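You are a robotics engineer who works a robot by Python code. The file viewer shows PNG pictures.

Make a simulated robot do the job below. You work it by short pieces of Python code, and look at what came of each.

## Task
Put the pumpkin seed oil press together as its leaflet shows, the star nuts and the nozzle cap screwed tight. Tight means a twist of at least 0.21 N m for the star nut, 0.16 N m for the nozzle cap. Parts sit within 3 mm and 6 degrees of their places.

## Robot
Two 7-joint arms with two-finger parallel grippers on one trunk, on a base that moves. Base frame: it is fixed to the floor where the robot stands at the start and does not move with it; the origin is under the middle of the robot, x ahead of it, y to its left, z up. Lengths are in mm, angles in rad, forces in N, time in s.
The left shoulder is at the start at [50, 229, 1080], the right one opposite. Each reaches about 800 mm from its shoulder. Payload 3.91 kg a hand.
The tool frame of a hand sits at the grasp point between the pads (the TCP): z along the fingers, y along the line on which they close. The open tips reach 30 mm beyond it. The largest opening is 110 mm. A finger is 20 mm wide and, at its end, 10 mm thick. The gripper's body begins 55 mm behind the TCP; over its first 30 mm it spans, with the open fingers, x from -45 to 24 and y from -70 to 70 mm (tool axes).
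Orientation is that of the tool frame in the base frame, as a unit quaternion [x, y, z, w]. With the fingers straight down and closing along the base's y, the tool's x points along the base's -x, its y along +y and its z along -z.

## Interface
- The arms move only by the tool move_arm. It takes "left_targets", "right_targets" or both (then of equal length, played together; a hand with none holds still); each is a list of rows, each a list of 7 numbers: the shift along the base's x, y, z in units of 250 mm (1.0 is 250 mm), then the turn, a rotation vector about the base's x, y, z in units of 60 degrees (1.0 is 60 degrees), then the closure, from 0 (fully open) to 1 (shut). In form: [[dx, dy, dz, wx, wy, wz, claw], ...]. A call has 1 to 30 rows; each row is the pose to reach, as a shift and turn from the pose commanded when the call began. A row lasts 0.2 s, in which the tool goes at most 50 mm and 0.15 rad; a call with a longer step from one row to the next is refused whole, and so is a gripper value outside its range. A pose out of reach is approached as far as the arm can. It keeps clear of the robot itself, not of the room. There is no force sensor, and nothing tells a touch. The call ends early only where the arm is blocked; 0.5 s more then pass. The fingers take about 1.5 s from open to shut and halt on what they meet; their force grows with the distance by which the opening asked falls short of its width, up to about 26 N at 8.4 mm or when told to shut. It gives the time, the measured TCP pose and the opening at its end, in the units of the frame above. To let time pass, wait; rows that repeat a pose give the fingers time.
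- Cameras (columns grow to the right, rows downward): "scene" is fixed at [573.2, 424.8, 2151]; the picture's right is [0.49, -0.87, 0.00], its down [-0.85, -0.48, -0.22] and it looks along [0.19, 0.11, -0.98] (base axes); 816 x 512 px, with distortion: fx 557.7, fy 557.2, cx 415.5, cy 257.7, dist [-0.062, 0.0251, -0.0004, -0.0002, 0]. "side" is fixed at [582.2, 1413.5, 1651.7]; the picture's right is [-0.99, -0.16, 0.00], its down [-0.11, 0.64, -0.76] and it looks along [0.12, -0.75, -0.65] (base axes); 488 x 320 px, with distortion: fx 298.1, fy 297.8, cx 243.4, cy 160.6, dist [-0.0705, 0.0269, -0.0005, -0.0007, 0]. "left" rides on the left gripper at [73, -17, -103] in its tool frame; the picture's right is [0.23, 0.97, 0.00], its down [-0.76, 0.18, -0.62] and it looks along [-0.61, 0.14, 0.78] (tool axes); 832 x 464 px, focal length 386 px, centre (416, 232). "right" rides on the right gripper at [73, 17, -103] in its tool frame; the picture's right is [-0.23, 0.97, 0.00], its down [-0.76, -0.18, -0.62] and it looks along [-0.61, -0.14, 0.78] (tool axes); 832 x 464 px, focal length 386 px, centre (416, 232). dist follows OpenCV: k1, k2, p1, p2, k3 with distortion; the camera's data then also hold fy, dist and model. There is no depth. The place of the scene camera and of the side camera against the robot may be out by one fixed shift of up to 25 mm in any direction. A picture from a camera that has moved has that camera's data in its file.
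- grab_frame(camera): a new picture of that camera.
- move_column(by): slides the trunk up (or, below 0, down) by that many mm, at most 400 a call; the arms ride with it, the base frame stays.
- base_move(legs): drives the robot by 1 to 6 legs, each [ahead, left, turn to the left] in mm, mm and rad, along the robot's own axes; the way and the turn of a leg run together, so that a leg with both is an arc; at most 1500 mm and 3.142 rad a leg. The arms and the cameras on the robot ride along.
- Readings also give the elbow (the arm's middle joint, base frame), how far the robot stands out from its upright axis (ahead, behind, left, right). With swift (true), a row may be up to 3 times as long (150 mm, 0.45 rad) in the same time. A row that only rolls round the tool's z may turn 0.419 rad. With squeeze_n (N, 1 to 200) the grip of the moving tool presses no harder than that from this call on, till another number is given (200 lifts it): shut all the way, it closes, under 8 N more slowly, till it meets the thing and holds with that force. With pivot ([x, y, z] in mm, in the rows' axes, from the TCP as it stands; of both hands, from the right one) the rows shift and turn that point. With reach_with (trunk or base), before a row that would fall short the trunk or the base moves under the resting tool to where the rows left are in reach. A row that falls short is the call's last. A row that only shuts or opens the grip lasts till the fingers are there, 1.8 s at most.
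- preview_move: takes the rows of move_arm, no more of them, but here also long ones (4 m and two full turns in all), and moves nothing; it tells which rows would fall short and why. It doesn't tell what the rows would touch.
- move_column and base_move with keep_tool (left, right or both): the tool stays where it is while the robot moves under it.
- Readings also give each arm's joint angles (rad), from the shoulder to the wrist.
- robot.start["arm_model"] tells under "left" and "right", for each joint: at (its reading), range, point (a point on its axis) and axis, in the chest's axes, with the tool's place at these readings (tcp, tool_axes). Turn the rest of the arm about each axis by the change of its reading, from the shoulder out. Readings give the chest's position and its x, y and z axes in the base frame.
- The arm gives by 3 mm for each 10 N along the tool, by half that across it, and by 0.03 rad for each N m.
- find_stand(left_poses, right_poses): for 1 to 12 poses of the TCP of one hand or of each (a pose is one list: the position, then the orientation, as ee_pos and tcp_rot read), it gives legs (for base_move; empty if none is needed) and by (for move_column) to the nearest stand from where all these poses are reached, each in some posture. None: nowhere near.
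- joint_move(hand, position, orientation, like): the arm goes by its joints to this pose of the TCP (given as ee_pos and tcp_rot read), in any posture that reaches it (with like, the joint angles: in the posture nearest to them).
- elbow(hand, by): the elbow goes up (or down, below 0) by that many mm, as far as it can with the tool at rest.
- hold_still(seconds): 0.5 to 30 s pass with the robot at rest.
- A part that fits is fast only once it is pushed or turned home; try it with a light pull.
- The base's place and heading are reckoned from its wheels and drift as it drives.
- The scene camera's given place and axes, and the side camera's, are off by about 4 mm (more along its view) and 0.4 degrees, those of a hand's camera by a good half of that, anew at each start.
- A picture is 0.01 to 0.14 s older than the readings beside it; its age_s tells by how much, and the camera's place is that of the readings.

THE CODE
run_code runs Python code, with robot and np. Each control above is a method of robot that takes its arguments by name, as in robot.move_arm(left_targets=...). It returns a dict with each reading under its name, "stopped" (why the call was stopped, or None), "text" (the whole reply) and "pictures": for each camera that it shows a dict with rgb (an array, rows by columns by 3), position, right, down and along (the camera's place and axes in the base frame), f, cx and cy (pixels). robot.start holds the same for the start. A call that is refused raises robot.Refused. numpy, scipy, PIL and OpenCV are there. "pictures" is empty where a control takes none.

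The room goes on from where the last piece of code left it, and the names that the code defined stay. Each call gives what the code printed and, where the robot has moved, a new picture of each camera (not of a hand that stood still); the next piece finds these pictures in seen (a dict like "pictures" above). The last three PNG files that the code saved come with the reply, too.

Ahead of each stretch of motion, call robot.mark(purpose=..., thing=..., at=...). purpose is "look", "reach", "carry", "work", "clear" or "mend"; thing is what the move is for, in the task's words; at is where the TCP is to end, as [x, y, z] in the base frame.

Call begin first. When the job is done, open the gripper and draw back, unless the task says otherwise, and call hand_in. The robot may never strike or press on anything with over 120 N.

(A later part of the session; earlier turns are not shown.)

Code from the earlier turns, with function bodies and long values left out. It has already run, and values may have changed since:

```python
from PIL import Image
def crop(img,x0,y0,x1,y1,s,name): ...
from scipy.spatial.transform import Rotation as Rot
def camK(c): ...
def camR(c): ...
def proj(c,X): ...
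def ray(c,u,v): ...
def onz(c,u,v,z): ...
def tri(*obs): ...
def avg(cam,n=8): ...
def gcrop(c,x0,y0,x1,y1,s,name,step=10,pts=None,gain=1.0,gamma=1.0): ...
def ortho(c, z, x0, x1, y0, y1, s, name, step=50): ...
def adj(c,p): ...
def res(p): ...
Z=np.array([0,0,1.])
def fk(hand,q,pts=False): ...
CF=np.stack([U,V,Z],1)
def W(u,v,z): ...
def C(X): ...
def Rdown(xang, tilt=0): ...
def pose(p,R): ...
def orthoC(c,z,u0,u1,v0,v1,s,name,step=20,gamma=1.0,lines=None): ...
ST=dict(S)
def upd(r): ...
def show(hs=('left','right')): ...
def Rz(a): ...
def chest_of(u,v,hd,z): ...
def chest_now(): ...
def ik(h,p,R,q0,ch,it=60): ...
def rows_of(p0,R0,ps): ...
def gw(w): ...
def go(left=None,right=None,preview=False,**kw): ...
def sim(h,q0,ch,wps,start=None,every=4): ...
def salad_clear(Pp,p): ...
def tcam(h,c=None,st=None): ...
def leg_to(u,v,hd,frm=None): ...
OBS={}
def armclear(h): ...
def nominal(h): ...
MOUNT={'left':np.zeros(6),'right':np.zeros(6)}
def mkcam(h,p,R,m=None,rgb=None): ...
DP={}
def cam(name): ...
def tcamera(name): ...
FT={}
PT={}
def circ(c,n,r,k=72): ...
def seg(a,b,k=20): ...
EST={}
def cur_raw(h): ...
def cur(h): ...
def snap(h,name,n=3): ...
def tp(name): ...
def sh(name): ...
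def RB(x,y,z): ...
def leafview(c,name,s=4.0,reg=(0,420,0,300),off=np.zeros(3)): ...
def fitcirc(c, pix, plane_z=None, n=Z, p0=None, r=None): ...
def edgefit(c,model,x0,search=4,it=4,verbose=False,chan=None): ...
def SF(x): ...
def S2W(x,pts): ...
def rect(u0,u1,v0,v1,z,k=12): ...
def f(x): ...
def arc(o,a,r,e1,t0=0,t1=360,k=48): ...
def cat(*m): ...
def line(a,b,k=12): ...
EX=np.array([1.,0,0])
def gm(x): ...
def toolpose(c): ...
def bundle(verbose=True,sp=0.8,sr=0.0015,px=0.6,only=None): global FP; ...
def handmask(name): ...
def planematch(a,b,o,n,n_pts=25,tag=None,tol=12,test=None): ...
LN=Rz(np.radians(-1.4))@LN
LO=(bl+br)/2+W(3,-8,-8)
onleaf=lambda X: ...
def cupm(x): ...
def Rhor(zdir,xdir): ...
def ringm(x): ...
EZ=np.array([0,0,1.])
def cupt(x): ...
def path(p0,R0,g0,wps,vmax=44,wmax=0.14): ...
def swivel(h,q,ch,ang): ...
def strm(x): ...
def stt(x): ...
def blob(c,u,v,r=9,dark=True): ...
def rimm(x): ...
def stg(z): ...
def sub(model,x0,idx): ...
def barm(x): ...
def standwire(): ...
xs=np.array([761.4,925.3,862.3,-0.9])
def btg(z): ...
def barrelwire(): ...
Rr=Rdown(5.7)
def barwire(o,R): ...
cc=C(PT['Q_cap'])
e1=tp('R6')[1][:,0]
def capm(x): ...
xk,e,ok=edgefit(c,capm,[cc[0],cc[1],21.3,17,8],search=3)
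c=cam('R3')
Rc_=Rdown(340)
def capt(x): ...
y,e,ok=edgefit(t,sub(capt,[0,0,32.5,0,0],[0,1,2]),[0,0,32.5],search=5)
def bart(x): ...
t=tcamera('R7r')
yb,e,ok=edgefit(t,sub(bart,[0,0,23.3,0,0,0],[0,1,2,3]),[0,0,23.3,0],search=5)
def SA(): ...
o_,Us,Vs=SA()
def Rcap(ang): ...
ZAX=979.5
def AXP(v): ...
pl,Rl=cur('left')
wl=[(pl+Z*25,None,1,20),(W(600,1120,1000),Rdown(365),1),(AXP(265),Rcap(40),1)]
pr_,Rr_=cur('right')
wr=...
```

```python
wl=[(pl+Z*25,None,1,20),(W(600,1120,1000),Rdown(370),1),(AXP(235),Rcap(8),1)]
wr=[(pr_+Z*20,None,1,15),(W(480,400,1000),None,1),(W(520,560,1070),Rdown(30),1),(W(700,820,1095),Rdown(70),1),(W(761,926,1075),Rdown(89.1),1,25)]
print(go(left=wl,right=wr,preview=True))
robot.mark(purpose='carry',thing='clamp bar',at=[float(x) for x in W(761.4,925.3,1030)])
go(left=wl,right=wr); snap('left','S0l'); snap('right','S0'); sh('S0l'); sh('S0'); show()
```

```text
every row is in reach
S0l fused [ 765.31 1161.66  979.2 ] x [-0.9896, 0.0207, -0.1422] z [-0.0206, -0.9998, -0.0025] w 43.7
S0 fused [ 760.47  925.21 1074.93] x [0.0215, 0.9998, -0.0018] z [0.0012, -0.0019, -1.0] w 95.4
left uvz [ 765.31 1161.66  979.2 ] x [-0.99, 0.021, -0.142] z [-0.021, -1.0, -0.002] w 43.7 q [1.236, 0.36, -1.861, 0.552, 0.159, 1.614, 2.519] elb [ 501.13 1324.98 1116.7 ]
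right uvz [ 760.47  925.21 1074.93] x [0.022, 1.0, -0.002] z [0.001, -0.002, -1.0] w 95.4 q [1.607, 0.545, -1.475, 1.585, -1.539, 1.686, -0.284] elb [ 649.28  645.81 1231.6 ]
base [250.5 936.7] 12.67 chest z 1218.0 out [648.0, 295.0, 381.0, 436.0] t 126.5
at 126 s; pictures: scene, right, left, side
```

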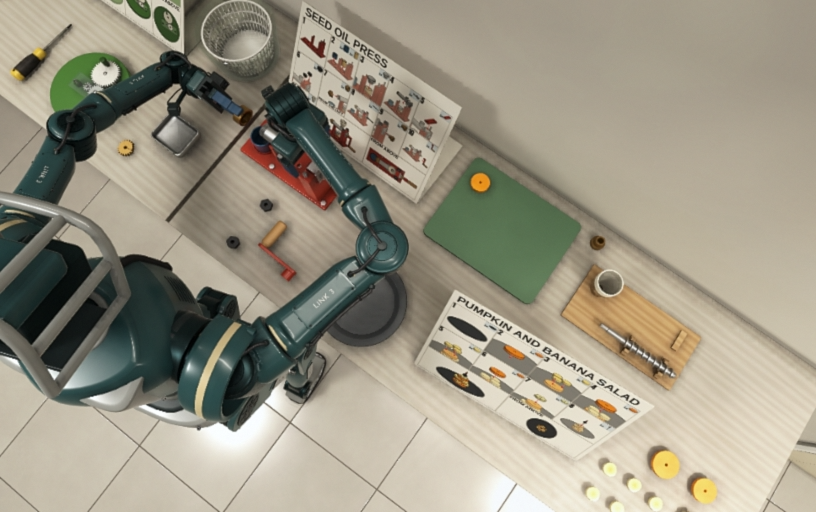

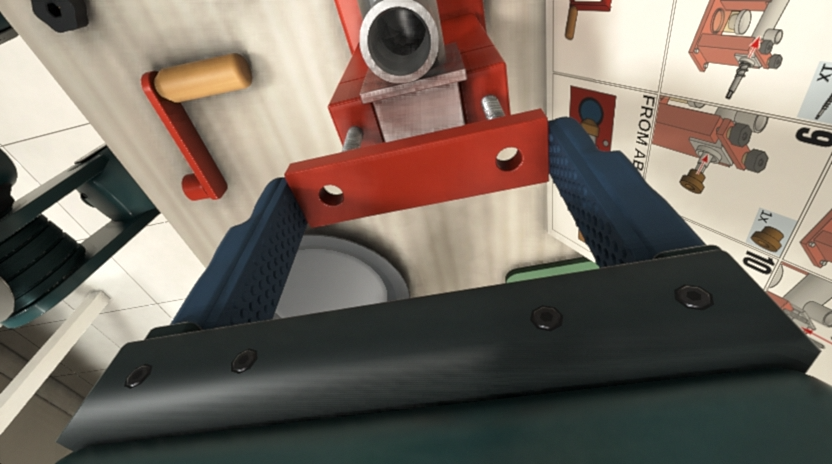

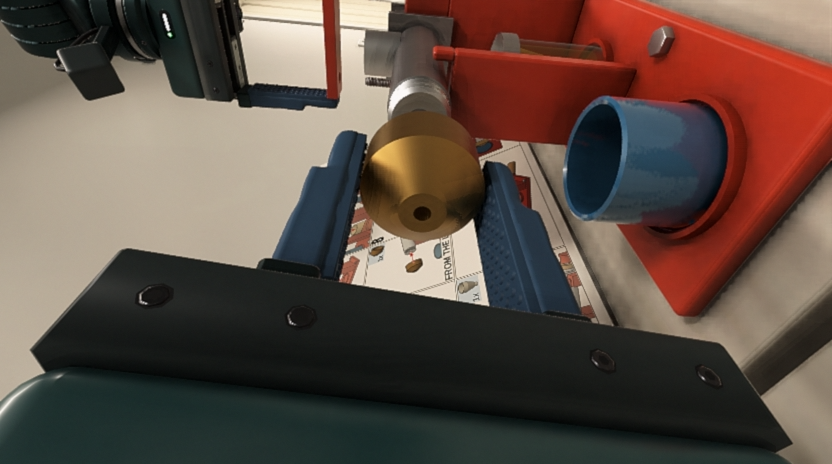

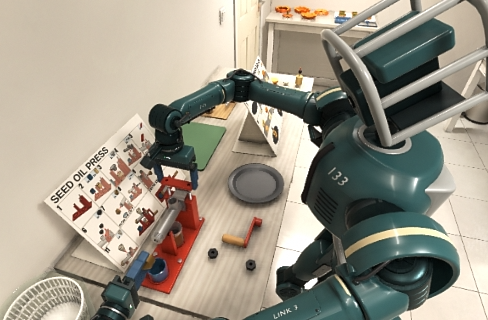

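```python
print(planematch('S0','Q8',LO,LN,test=onleaf),planematch('S0','Q12',LO,LN,test=onleaf)); FT['Q_nut1']['S0']=blob(OBS['S0'],58,10,9) if False else FT['Q_nut1'].get('S0'); 
if FT['Q_nut1']['S0'] is None: del FT['Q_nut1']['S0']
bundle(False); sh('S0'); print(DP['S0'])
t=tcamera('S0')
def bart(x):
    R=Rot.from_rotvec([x[4],x[5],x[3]]).as_matrix(); m=cat(arc((0,34,0),EZ,4.6,EX,-80,80,k=24),arc((0,-34,0),EZ,4.6,EX,-80,80,k=24),line((-12.5,-44,0),(-12.5,44,0),30),line((12.5,-44,8),(12.5,-34,8),10),line((12.5,34,8),(12.5,44,8),10),line((12.5,-22,8),(12.5,22,8),10))
    return m[0]@R.T+x[:3],m[1]@R.T
h1=onz(t,331.7,194.7,23.3);h2=onz(t,509.3,158.7,23.3); print(h1,h2,np.linalg.norm(h1-h2))
yb,e,ok=edgefit(t,sub(bart,[0,0,23.3,0,0,0],[0,1,2,3]),[*((h1+h2)/2),0],search=2); print(yb,np.degrees(yb[3]),e,ok)
c=cam('S0'); im=gcrop(c,270,0,570,240,4.8,'a.png',pts=np.vstack([proj(t,bart(np.r_[yb,0,0])[0]),proj(c,S2W(xs,np.vstack([standwire()[200:],barrelwire()])))]),gamma=0.8)
c=cam('S0l'); gcrop(c,300,0,640,150,4.4,'b.png',pts=proj(c,S2W(xs,np.vstack([standwire()[200:],barrelwire(),circ((0,70,928-xs[2]),Z,26.4,30)]))),gamma=0.8)
```

```text
30 23
S0 fused [ 760.26  925.47 1075.09] x [0.0216, 0.9998, -0.0017] z [0.001, -0.0017, -1.0] w 95.4
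[-0.18  0.28  0.16  0.    0.   -0.  ]
[  0.92 -33.77  23.3 ] [ 0.94 34.19 23.3 ] 67.96744870925829
[ 1.39 -0.03 22.56 -0.  ] -0.06847504154140968 0.4824257298669146 0.9907407407407407
at 126 s; pictures: a.png, b.png
```

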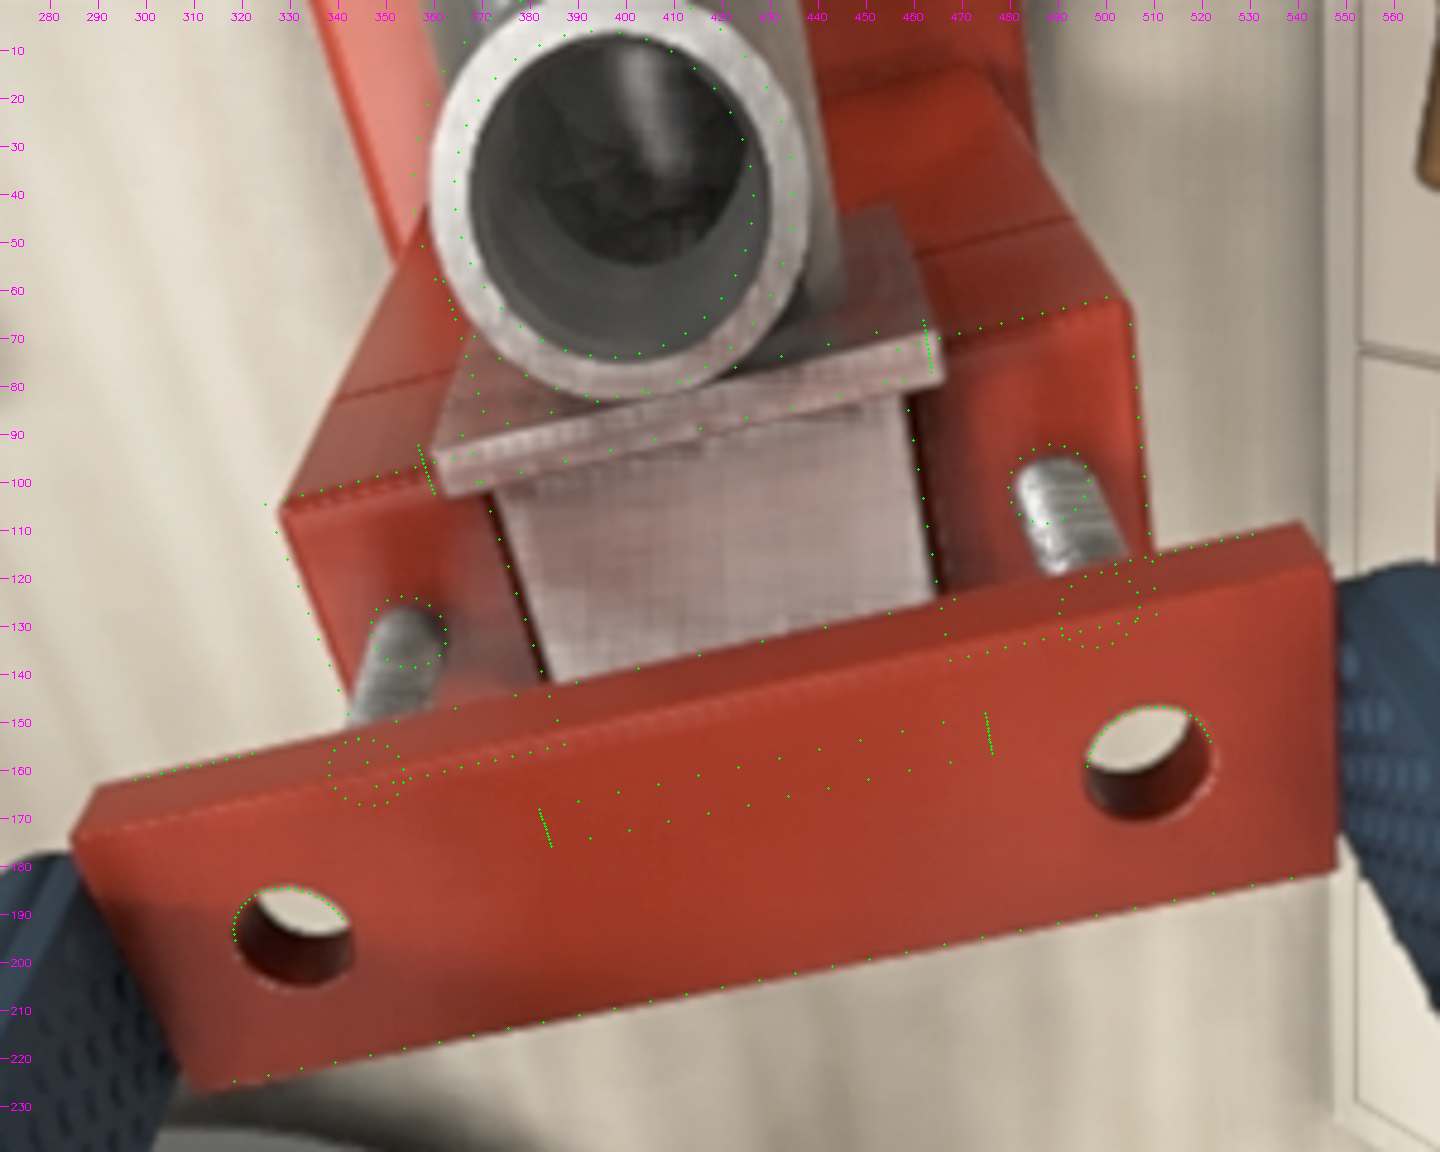

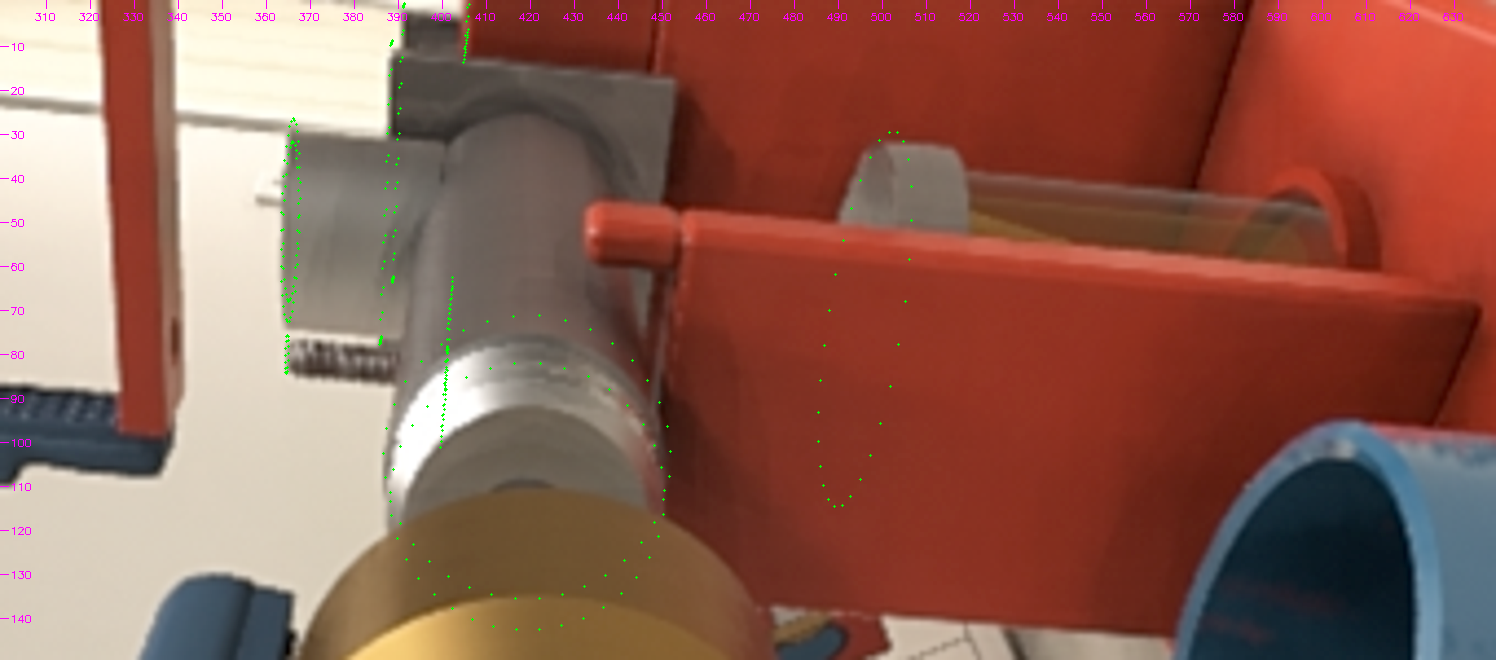

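```python
EST['right']=(ST['time_s'],tp('S0')); Rb_=Rdown(89.1); bb=np.array([1.1,0.1,31.0])
def bartg(z): return W(761.8,925.1,z)-Rb_@bb
go(right=[(bartg(1026),Rb_,1,6)]); snap('right','S1'); snap('left','S1l')
print(planematch('S1','S0',LO,LN,test=onleaf)); bundle(False); sh('S1'); p,R=tp('S1'); print('bar',C(p+R@bb))
c=cam('S1'); gcrop(c,270,40,570,240,4.8,'a.png',pts=proj(c,S2W(xs,standwire()[200:])),gamma=0.8)
gcrop(OBS['S1l'],320,0,420,120,9,'b.png',gamma=0.8)
```

```text
45
S1 fused [ 760.74  925.08 1056.77] x [0.0119, 0.9999, -0.0023] z [0.0017, -0.0023, -1.0] w 95.4
bar [ 760.9   926.11 1025.77]
at 128 s; pictures: scene, right, side, a.png, b.png
```

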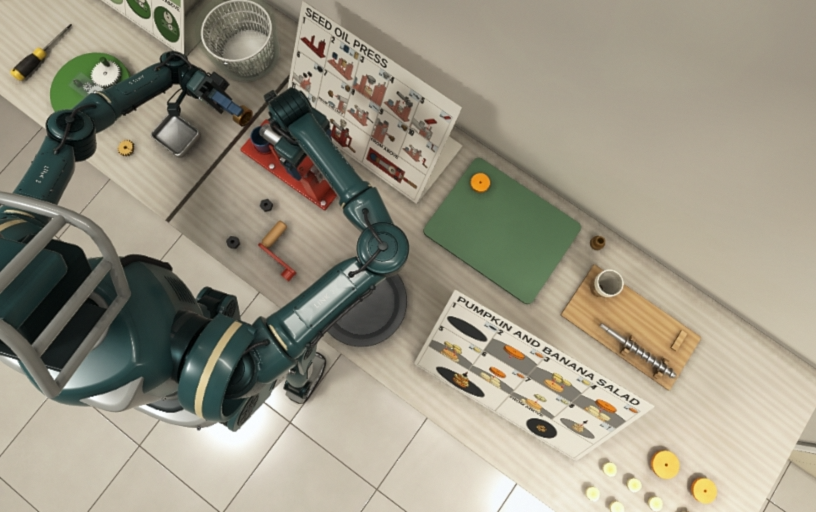

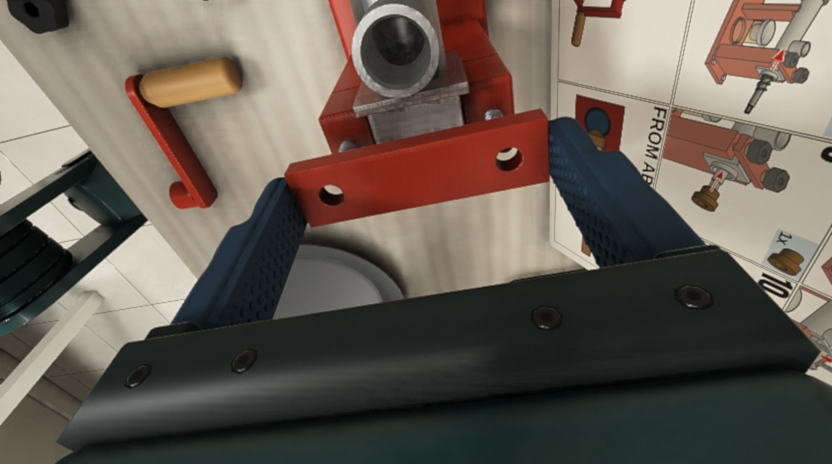

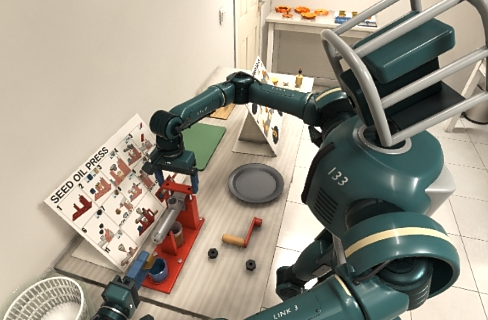

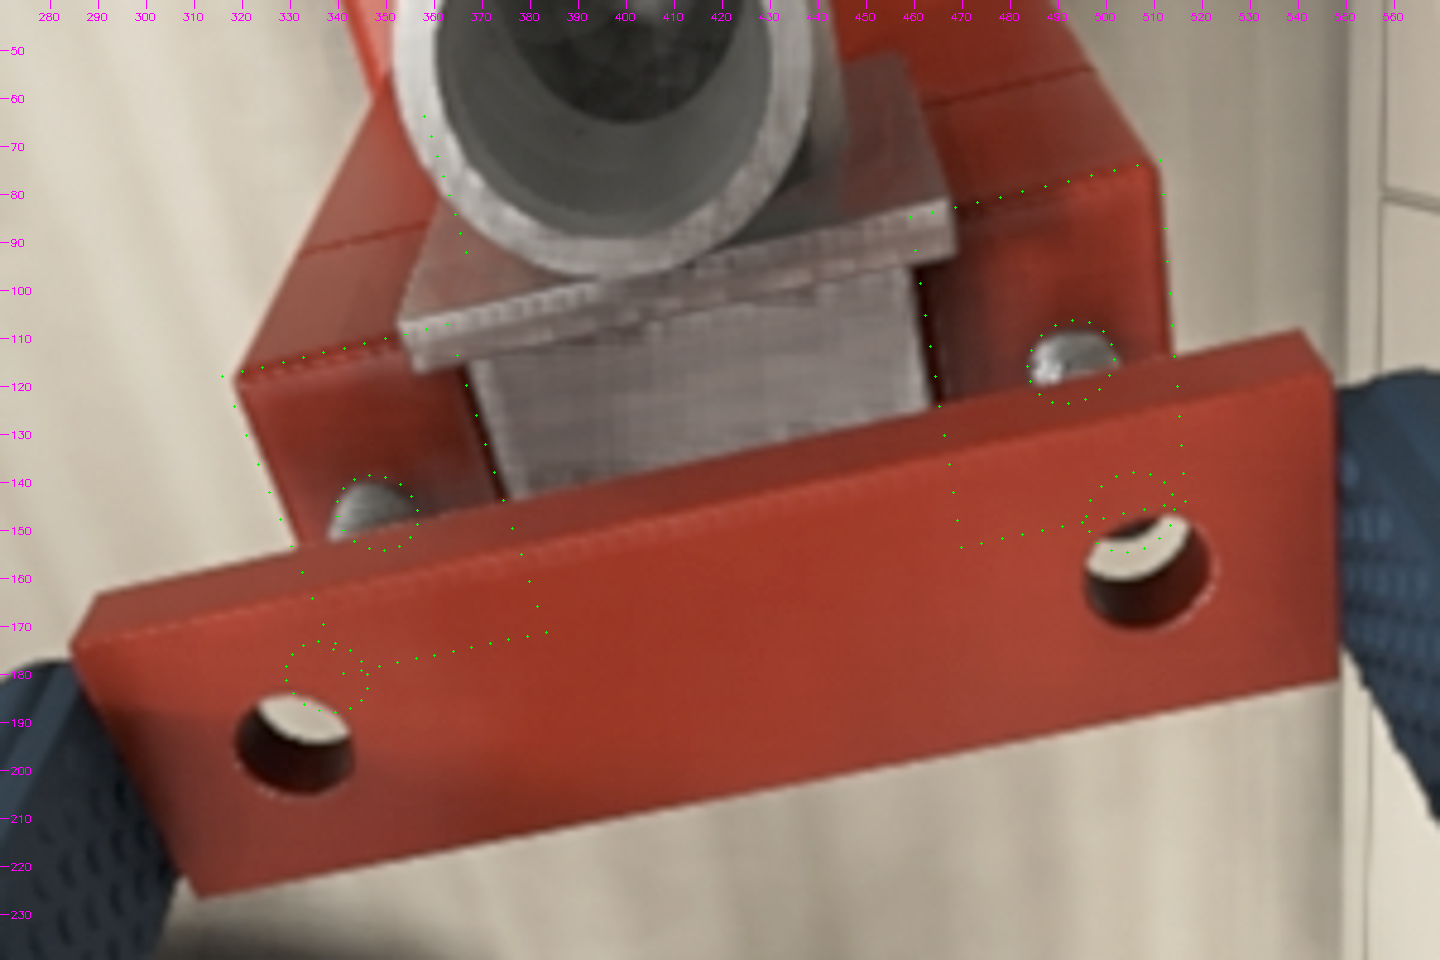

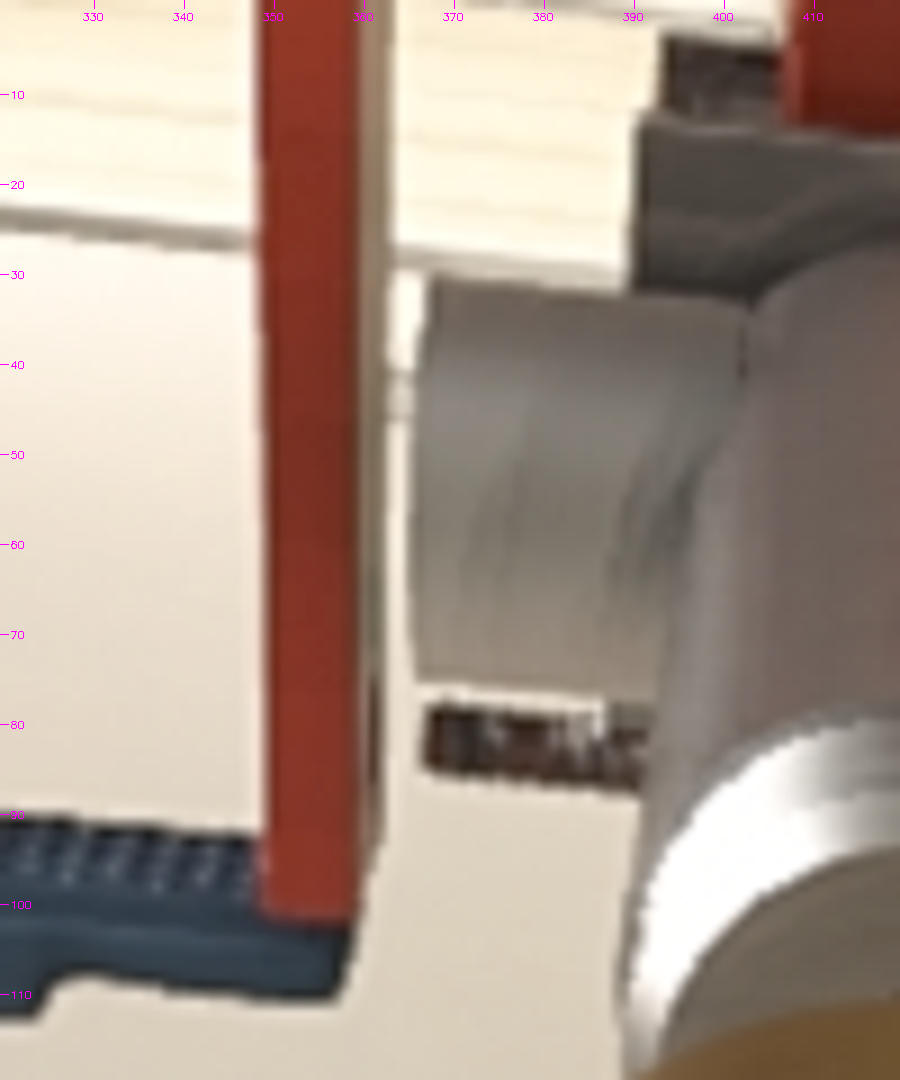

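```python
EST['right']=(ST['time_s'],tp('S1'))
def bartg(z): return W(761.5,925.3,z)-Rb_@bb
go(right=[(bartg(1024),Rb_,1,2),(bartg(1015),Rb_,1,3)]); snap('right','S2')
print(planematch('S2','S1',LO,LN,test=onleaf)); bundle(False); sh('S2'); p,R=tp('S2'); print('bar',C(p+R@bb))
d=np.abs(OBS['S2']['rgb'].astype(int)-OBS['S1']['rgb'])[185:215,355:400].mean(); print(d)
gcrop(OBS['S2'],270,60,570,240,4,'a.png',gamma=0.8)
if abs(C(p+R@bb)[2]-1015)<1.8:
    EST['right']=(ST['time_s'],tp('S2'))
    go(right=[(bartg(1003),Rb_,1,5),(bartg(998.5),Rb_,1,2.5)]); snap('right','S3'); snap('left','S3l')
    print(planematch('S3','S2',LO,LN,test=onleaf)); bundle(False); sh('S3'); p,R=tp('S3'); print('bar',C(p+R@bb))
    gcrop(OBS['S3'],270,60,570,260,4,'b.png',gamma=0.8); gcrop(OBS['S3l'],340,0,440,120,8,'c.png',gamma=0.8)
```

```text
47
S2 fused [ 760.8   923.53 1046.83] x [0.0114, 0.9999, 0.0051] z [-0.0042, 0.0052, -1.0] w 95.4
bar [ 760.78  924.79 1015.84]
5.058518518518518
41
S3 fused [ 761.73  924.65 1031.52] x [0.0196, 0.9998, -0.0009] z [0.0006, -0.0009, -1.0] w 95.4
bar [ 761.87  925.72 1000.52]
at 130 s; pictures: scene, right, side, a.png, b.png, c.png
```

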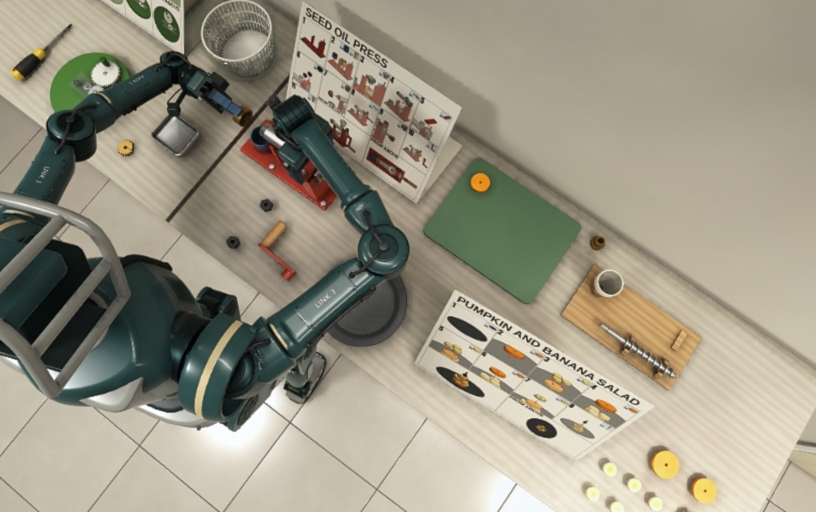

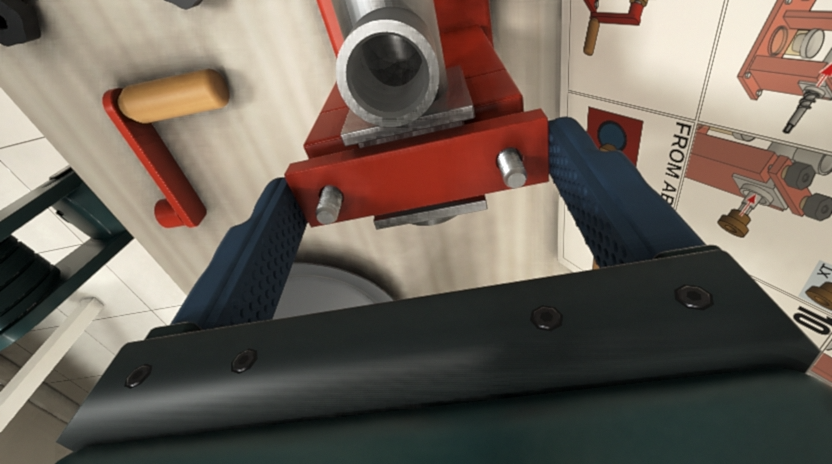

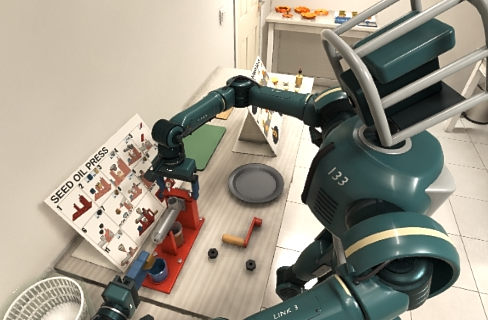

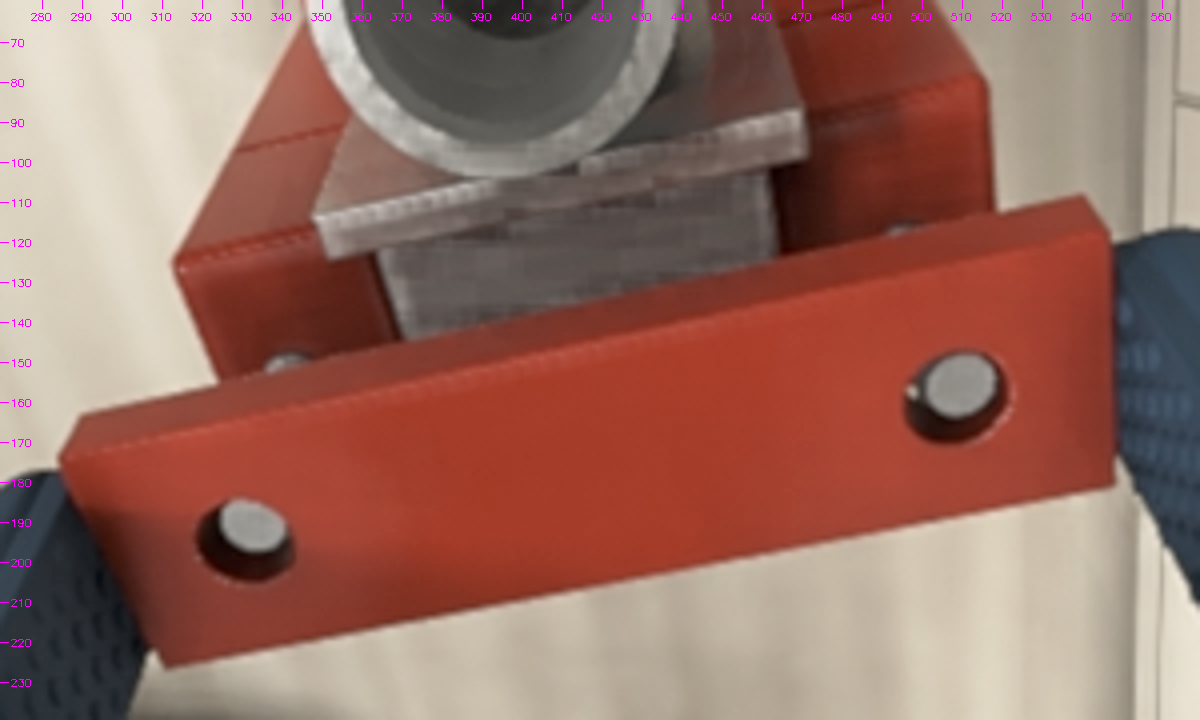

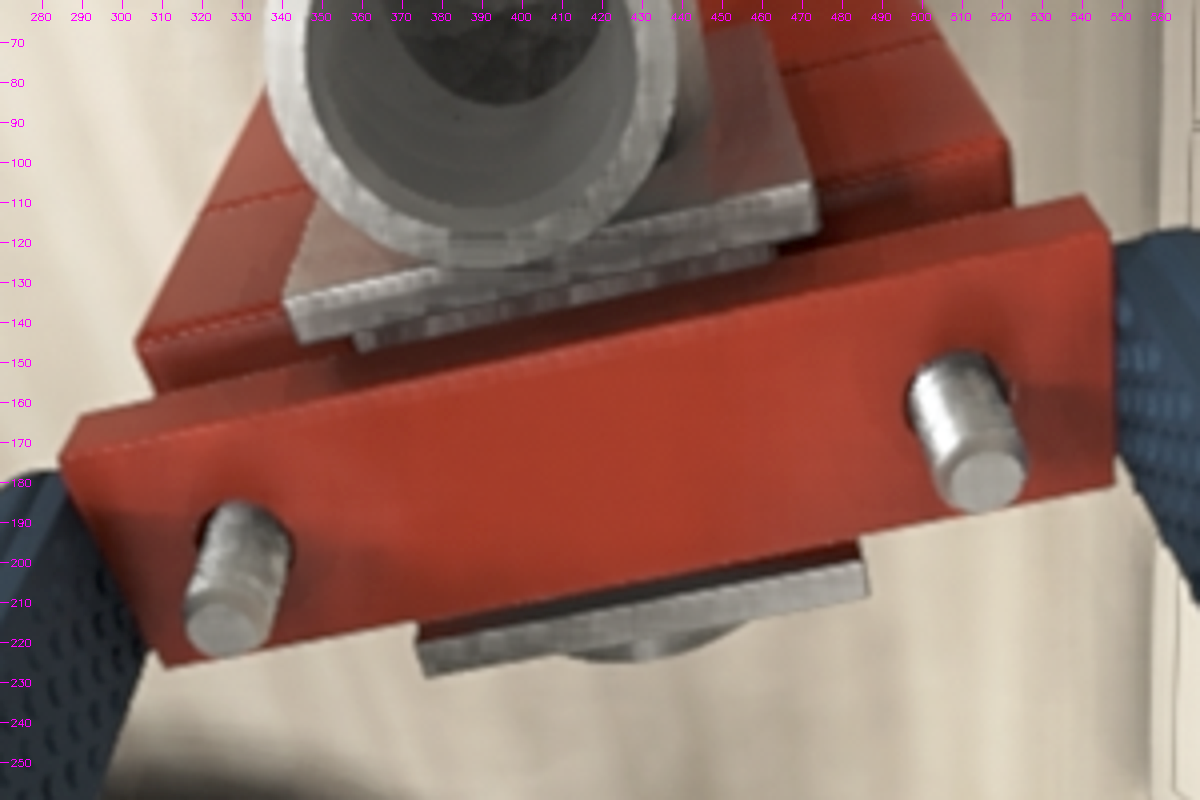

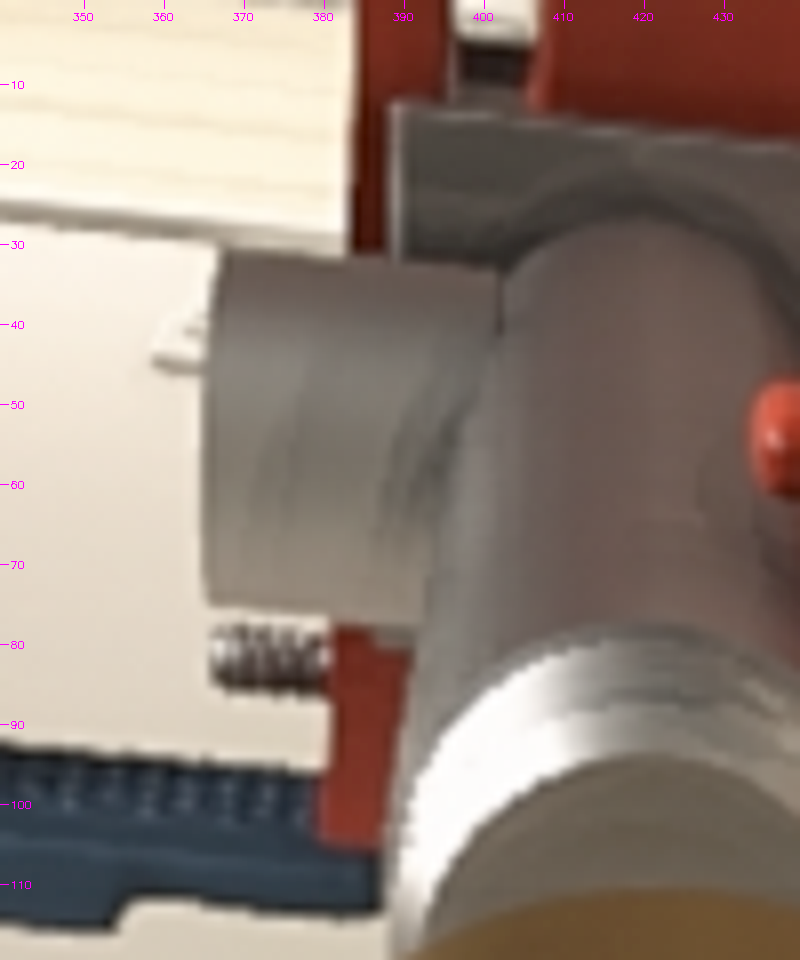

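```python
p,R=cur('right')
robot.mark(purpose='clear',thing='clamp bar',at=[float(x) for x in p+Z*45])
go(right=[(None,None,0)]); go(right=[(p+Z*45,None,0,15)]); snap('right','S4')
def nutm(x,zt=869,k=90):
    t=np.linspace(0,2*np.pi,k,endpoint=False); r=x[3]+x[4]*np.cos(6*(t-x[2])); dr=-6*x[4]*np.sin(6*(t-x[2]))
    P_=np.stack([x[0]+r*np.cos(t),x[1]+r*np.sin(t),np.full(k,zt)],1); T=np.stack([dr*np.cos(t)-r*np.sin(t),dr*np.sin(t)+r*np.cos(t),0*t],1)
    return P_@CF.T,(T/np.linalg.norm(T,axis=1)[:,None])@CF.T
NUT={}
ims=[]
for k,vs in(('Q_nut1',('Q8','R5')),('Q_nut2',('Q12','R5'))):
    n=C(PT[k])
    for v in vs:
        c=cam(v); best=min((edgefit(c,lambda x:nutm(x,n[2]),[n[0],n[1],a,14,0.8],search=2.5) for a in np.radians([0,15,30,45])),key=lambda r:r[1]+(r[0][4]<0.3))
        print(k,v,best[0][:2],np.degrees(best[0][2])%60,best[0][3:],best[1]); NUT[k]=best[0]
        ims.append(orthoC(c,n[2],n[0]-25,n[0]+25,n[1]-25,n[1]+25,7,None,step=10,gamma=0.6))
Image.fromarray(np.hstack(ims)).save('a.png')
gcrop(OBS['S4'],290,0,550,200,4.5,'b.png',gamma=0.8)
```

```text
Q_nut1 Q8 [ 638.64 1008.14] 20.52391295833688 [14.45  0.8 ] 0.05832490119539249
Q_nut1 R5 [ 638.81 1008.12] 20.115080268665444 [14.46  0.81] 0.022627216667136428
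Q_nut2 Q12 [ 519.94 1016.26] 55.47749512696628 [14.37  0.71] 0.013498095211768237
Q_nut2 R5 [ 520.24 1016.47] 55.50555791813954 [14.41  0.71] 0.024079888311780616
at 133 s; pictures: scene, right, side, a.png, b.png
```

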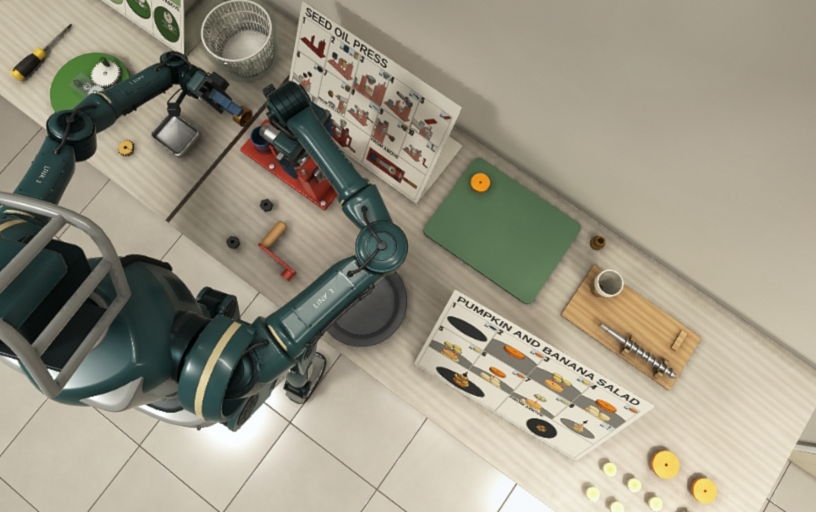

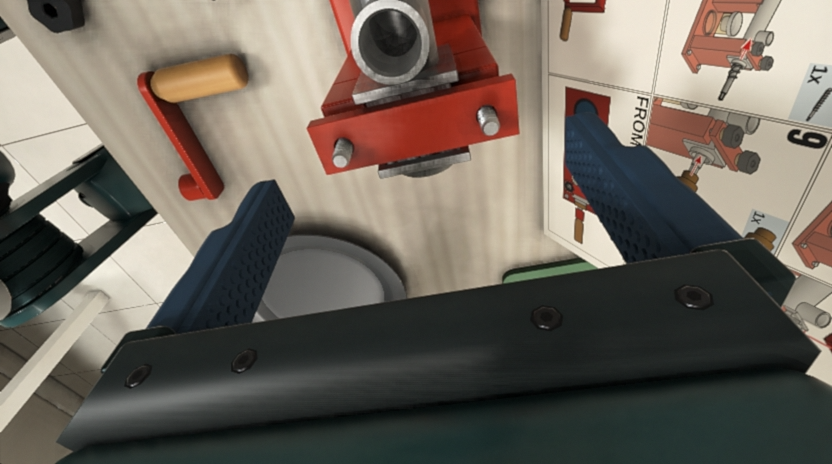

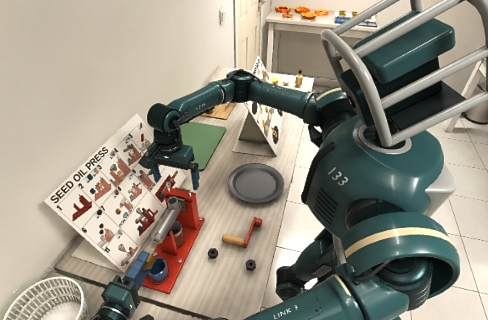

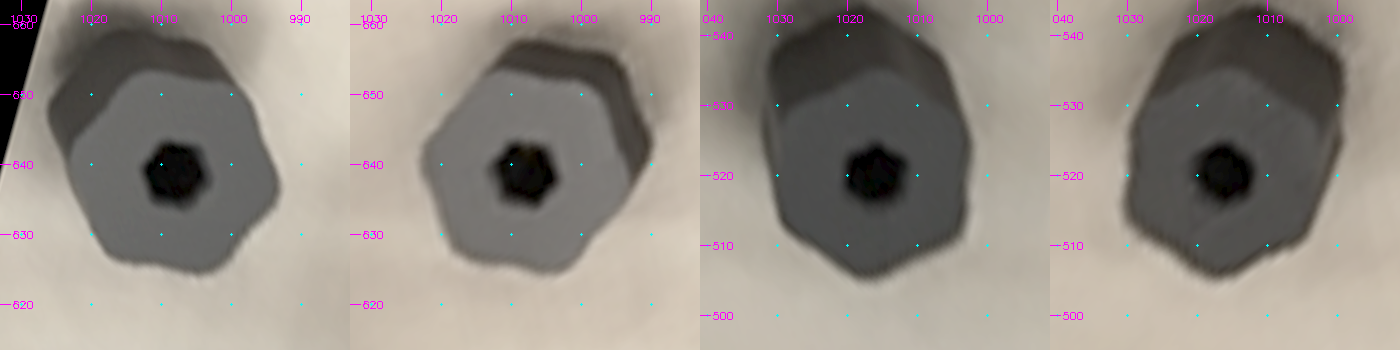

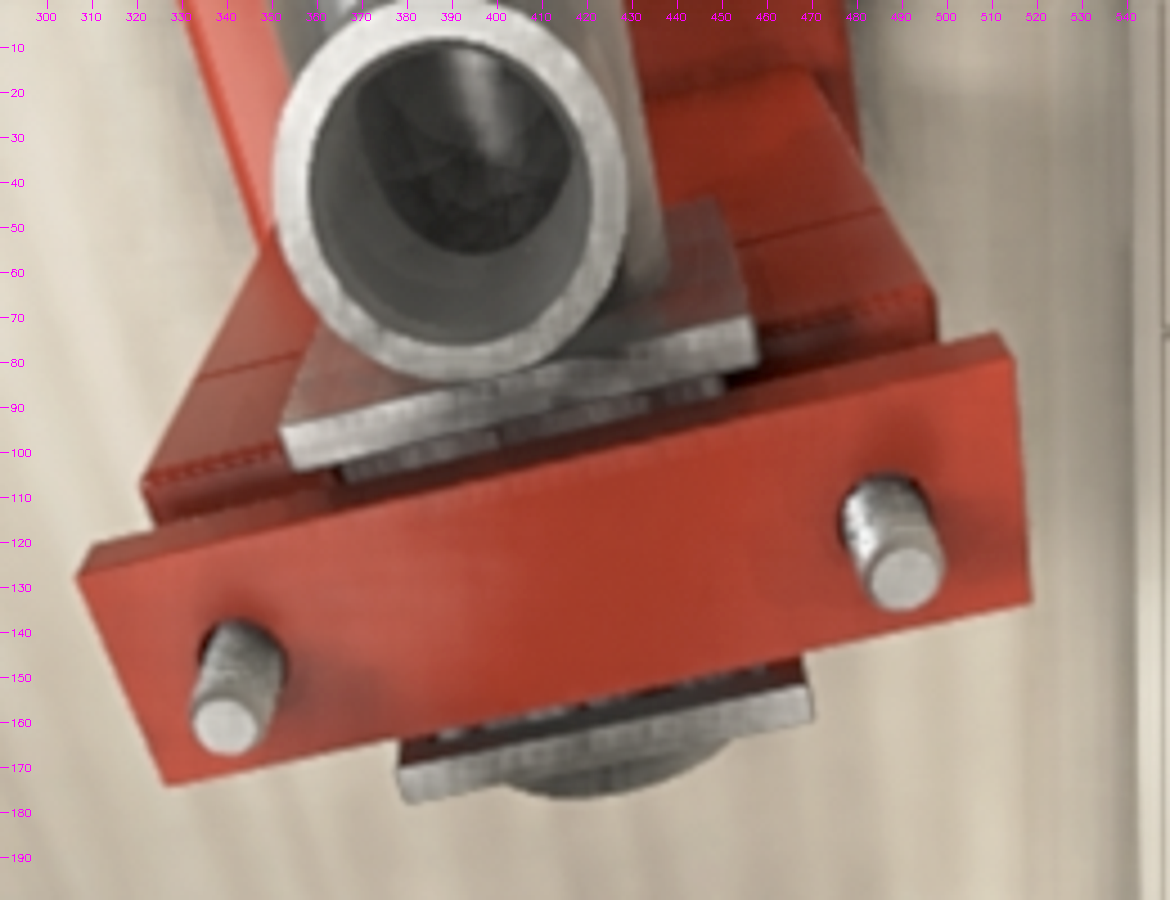

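```python
n1=NUT['Q_nut1']; Rn=Rdown(200.3)
robot.mark(purpose='reach',thing='star nut',at=[float(x) for x in W(638.7,1008.1,885)])
wr=[(W(680,975,1070),Rdown(140),gw(70)),(W(640,1006,960),Rdown(195),gw(48)),(W(638.7,1008.1,910),Rn,gw(44),20)]
q=sim('right',ST['right_joint angles'],chest_now(),wr,every=5)
go(right=wr); snap('right','T0'); sh('T0')
c=cam('T0'); n=C(PT['Q_nut1']); r_=edgefit(c,lambda x:nutm(x,n[2]),n1,search=6); print(r_[0][:2],np.degrees(r_[0][2])%60,r_[0][3:],r_[1:])
gcrop(c,330,60,510,220,6,'a.png',gamma=0.6,pts=proj(c,nutm(r_[0],n[2])[0]))
```

```text
0 [ 752.  932. 1076.] [ 1.6   0.53 -1.46  1.61 -1.54  1.69 -0.38] 0.0 0.0 elb [ 652.  650. 1229.] wr [ 751.  932. 1266.] salad 188
5 [ 688.  970. 1071.] [ 1.59  0.46 -1.46  1.77 -1.53  1.69 -0.82] 0.0 0.0 elb [ 657.  673. 1226.] wr [ 688.  970. 1261.] salad 203
10 [ 656.  994. 1003.] [ 1.48  0.39 -1.55  1.82 -1.65  1.58 -1.38] 0.0 0.0 elb [ 659.  693. 1192.] wr [ 656.  994. 1193.] salad 205
15 [ 639. 1008.  918.] [ 1.36  0.33 -1.68  1.77 -1.81  1.44 -1.79] 0.0 0.0 elb [ 654.  711. 1152.] wr [ 639. 1008. 1108.] salad 211
16 [ 639. 1008.  910.] [ 1.35  0.33 -1.69  1.76 -1.82  1.42 -1.81] 0.0 0.0 elb [ 653.  712. 1148.] wr [ 639. 1008. 1100.] salad 211
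T0 fused [ 634.86 1007.63  908.88] x [-0.9378, -0.3472, -0.001] z [0.0028, -0.0048, -1.0] w 44.5
[ 637.17 1007.84] 19.865859422084252 [14.32  0.8 ] (np.float64(0.04077777983635966), np.float64(0.8555555555555555))
at 136 s; pictures: scene, right, side, a.png
```

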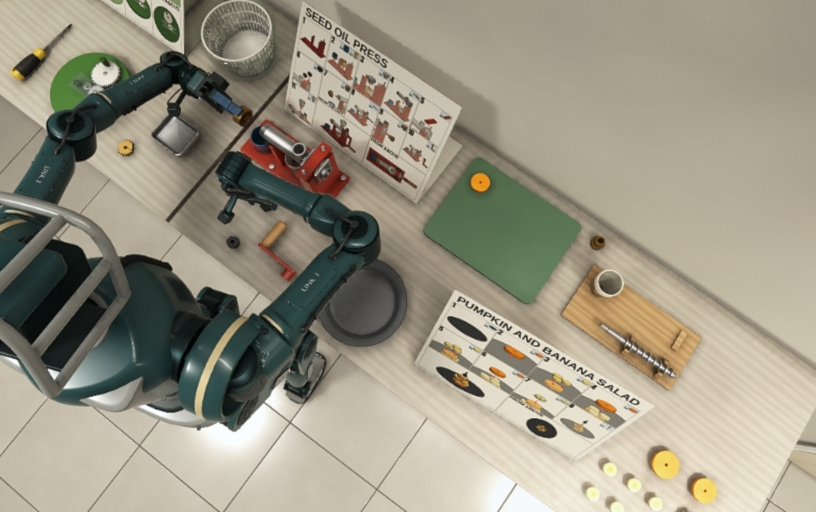

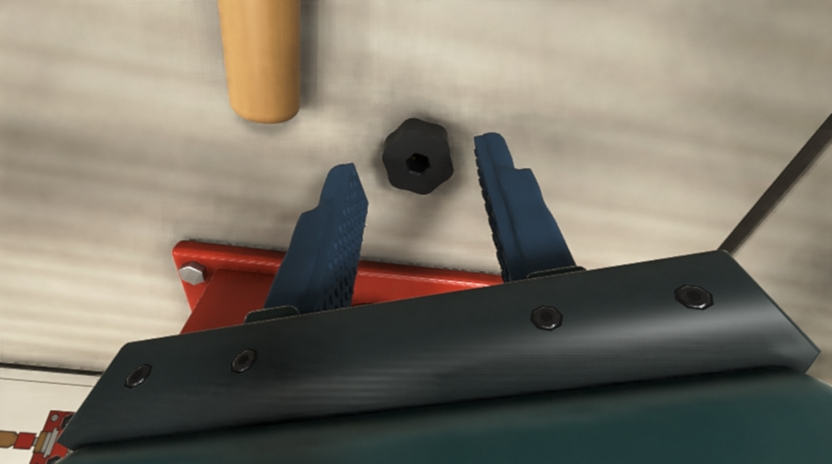

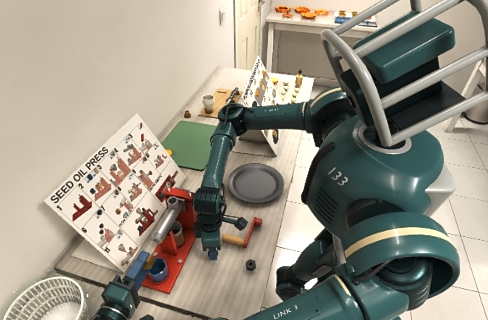

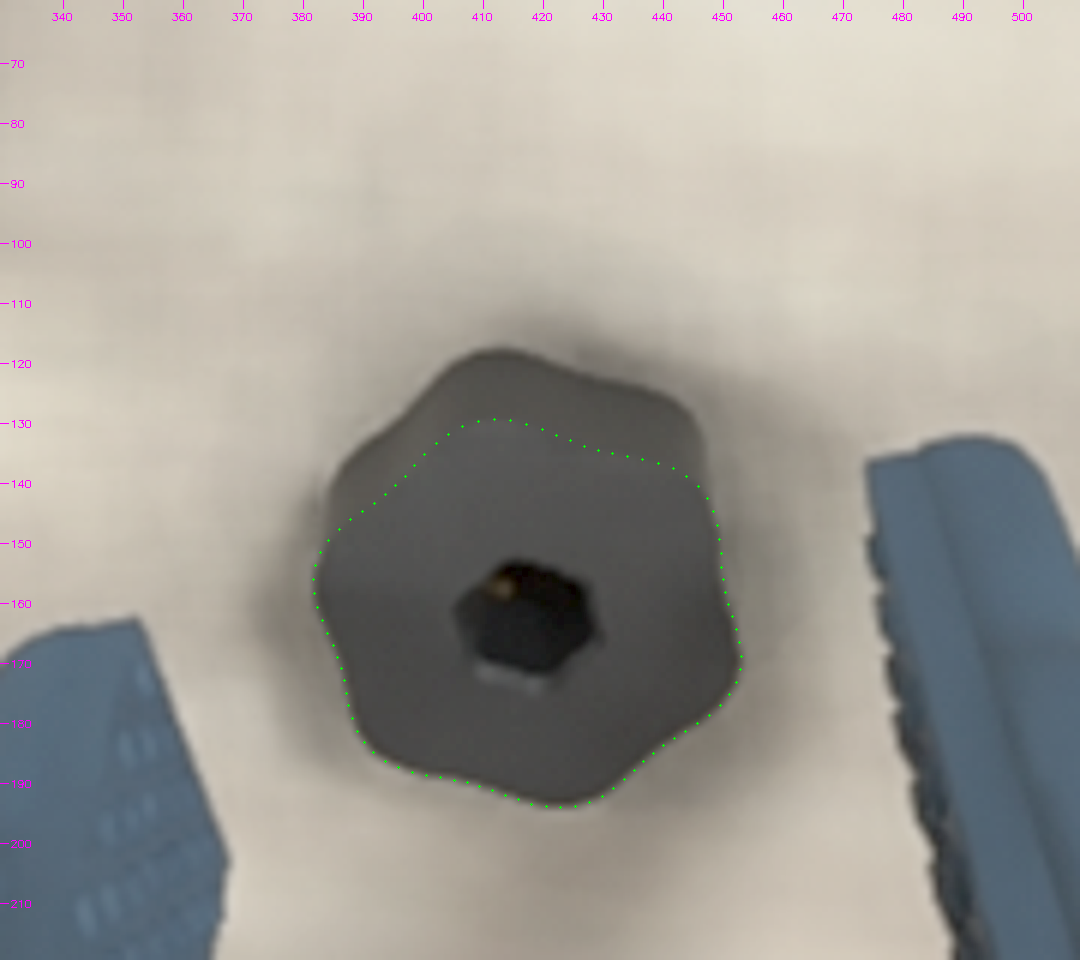

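```python
def nutt(x,k=90,r0=14.43,amp=0.78):
    t=np.linspace(0,2*np.pi,k,endpoint=False); r=r0+amp*np.cos(6*(t-x[3])); dr=-6*amp*np.sin(6*(t-x[3]))
    P_=np.stack([x[0]+r*np.cos(t),x[1]+r*np.sin(t),np.full(k,x[2])],1); T=np.stack([dr*np.cos(t)-r*np.sin(t),dr*np.sin(t)+r*np.cos(t),0*t],1)
    return P_,T/np.linalg.norm(T,axis=1)[:,None]
t=tcamera('T0'); xn,e,ok=edgefit(t,nutt,[-2.4,0.5,40,0],search=3); print(xn,e)
p,R=cur('right'); tg=p+R@np.array([xn[0],xn[1],xn[2]-16]); print(C(tg))
go(right=[(tg+Z*12,Rn,gw(42),8),(tg,Rn,gw(38),8)]); snap('right','T1'); sh('T1')
t=tcamera('T1'); xn,e,ok=edgefit(t,nutt,[0,0,16,0],search=5); print(xn,np.degrees(xn[3]),e)
gcrop(t,330,100,510,260,6,'a.png',gamma=0.6,pts=proj(t,nutt(xn)[0]))
```

```text
[-2.77 -0.53 40.76  0.01] 0.018046349737600248
[ 637.71 1007.97  884.12]
T1 fused [ 639.37 1008.27  884.64] x [-0.9376, -0.3477, 0.001] z [-0.0006, -0.0013, -1.0] w 38.5
[ 0.74  0.25 16.11  0.01] 0.3126606325263136 0.22440734507968418
at 138 s; pictures: scene, right, side, a.png
```

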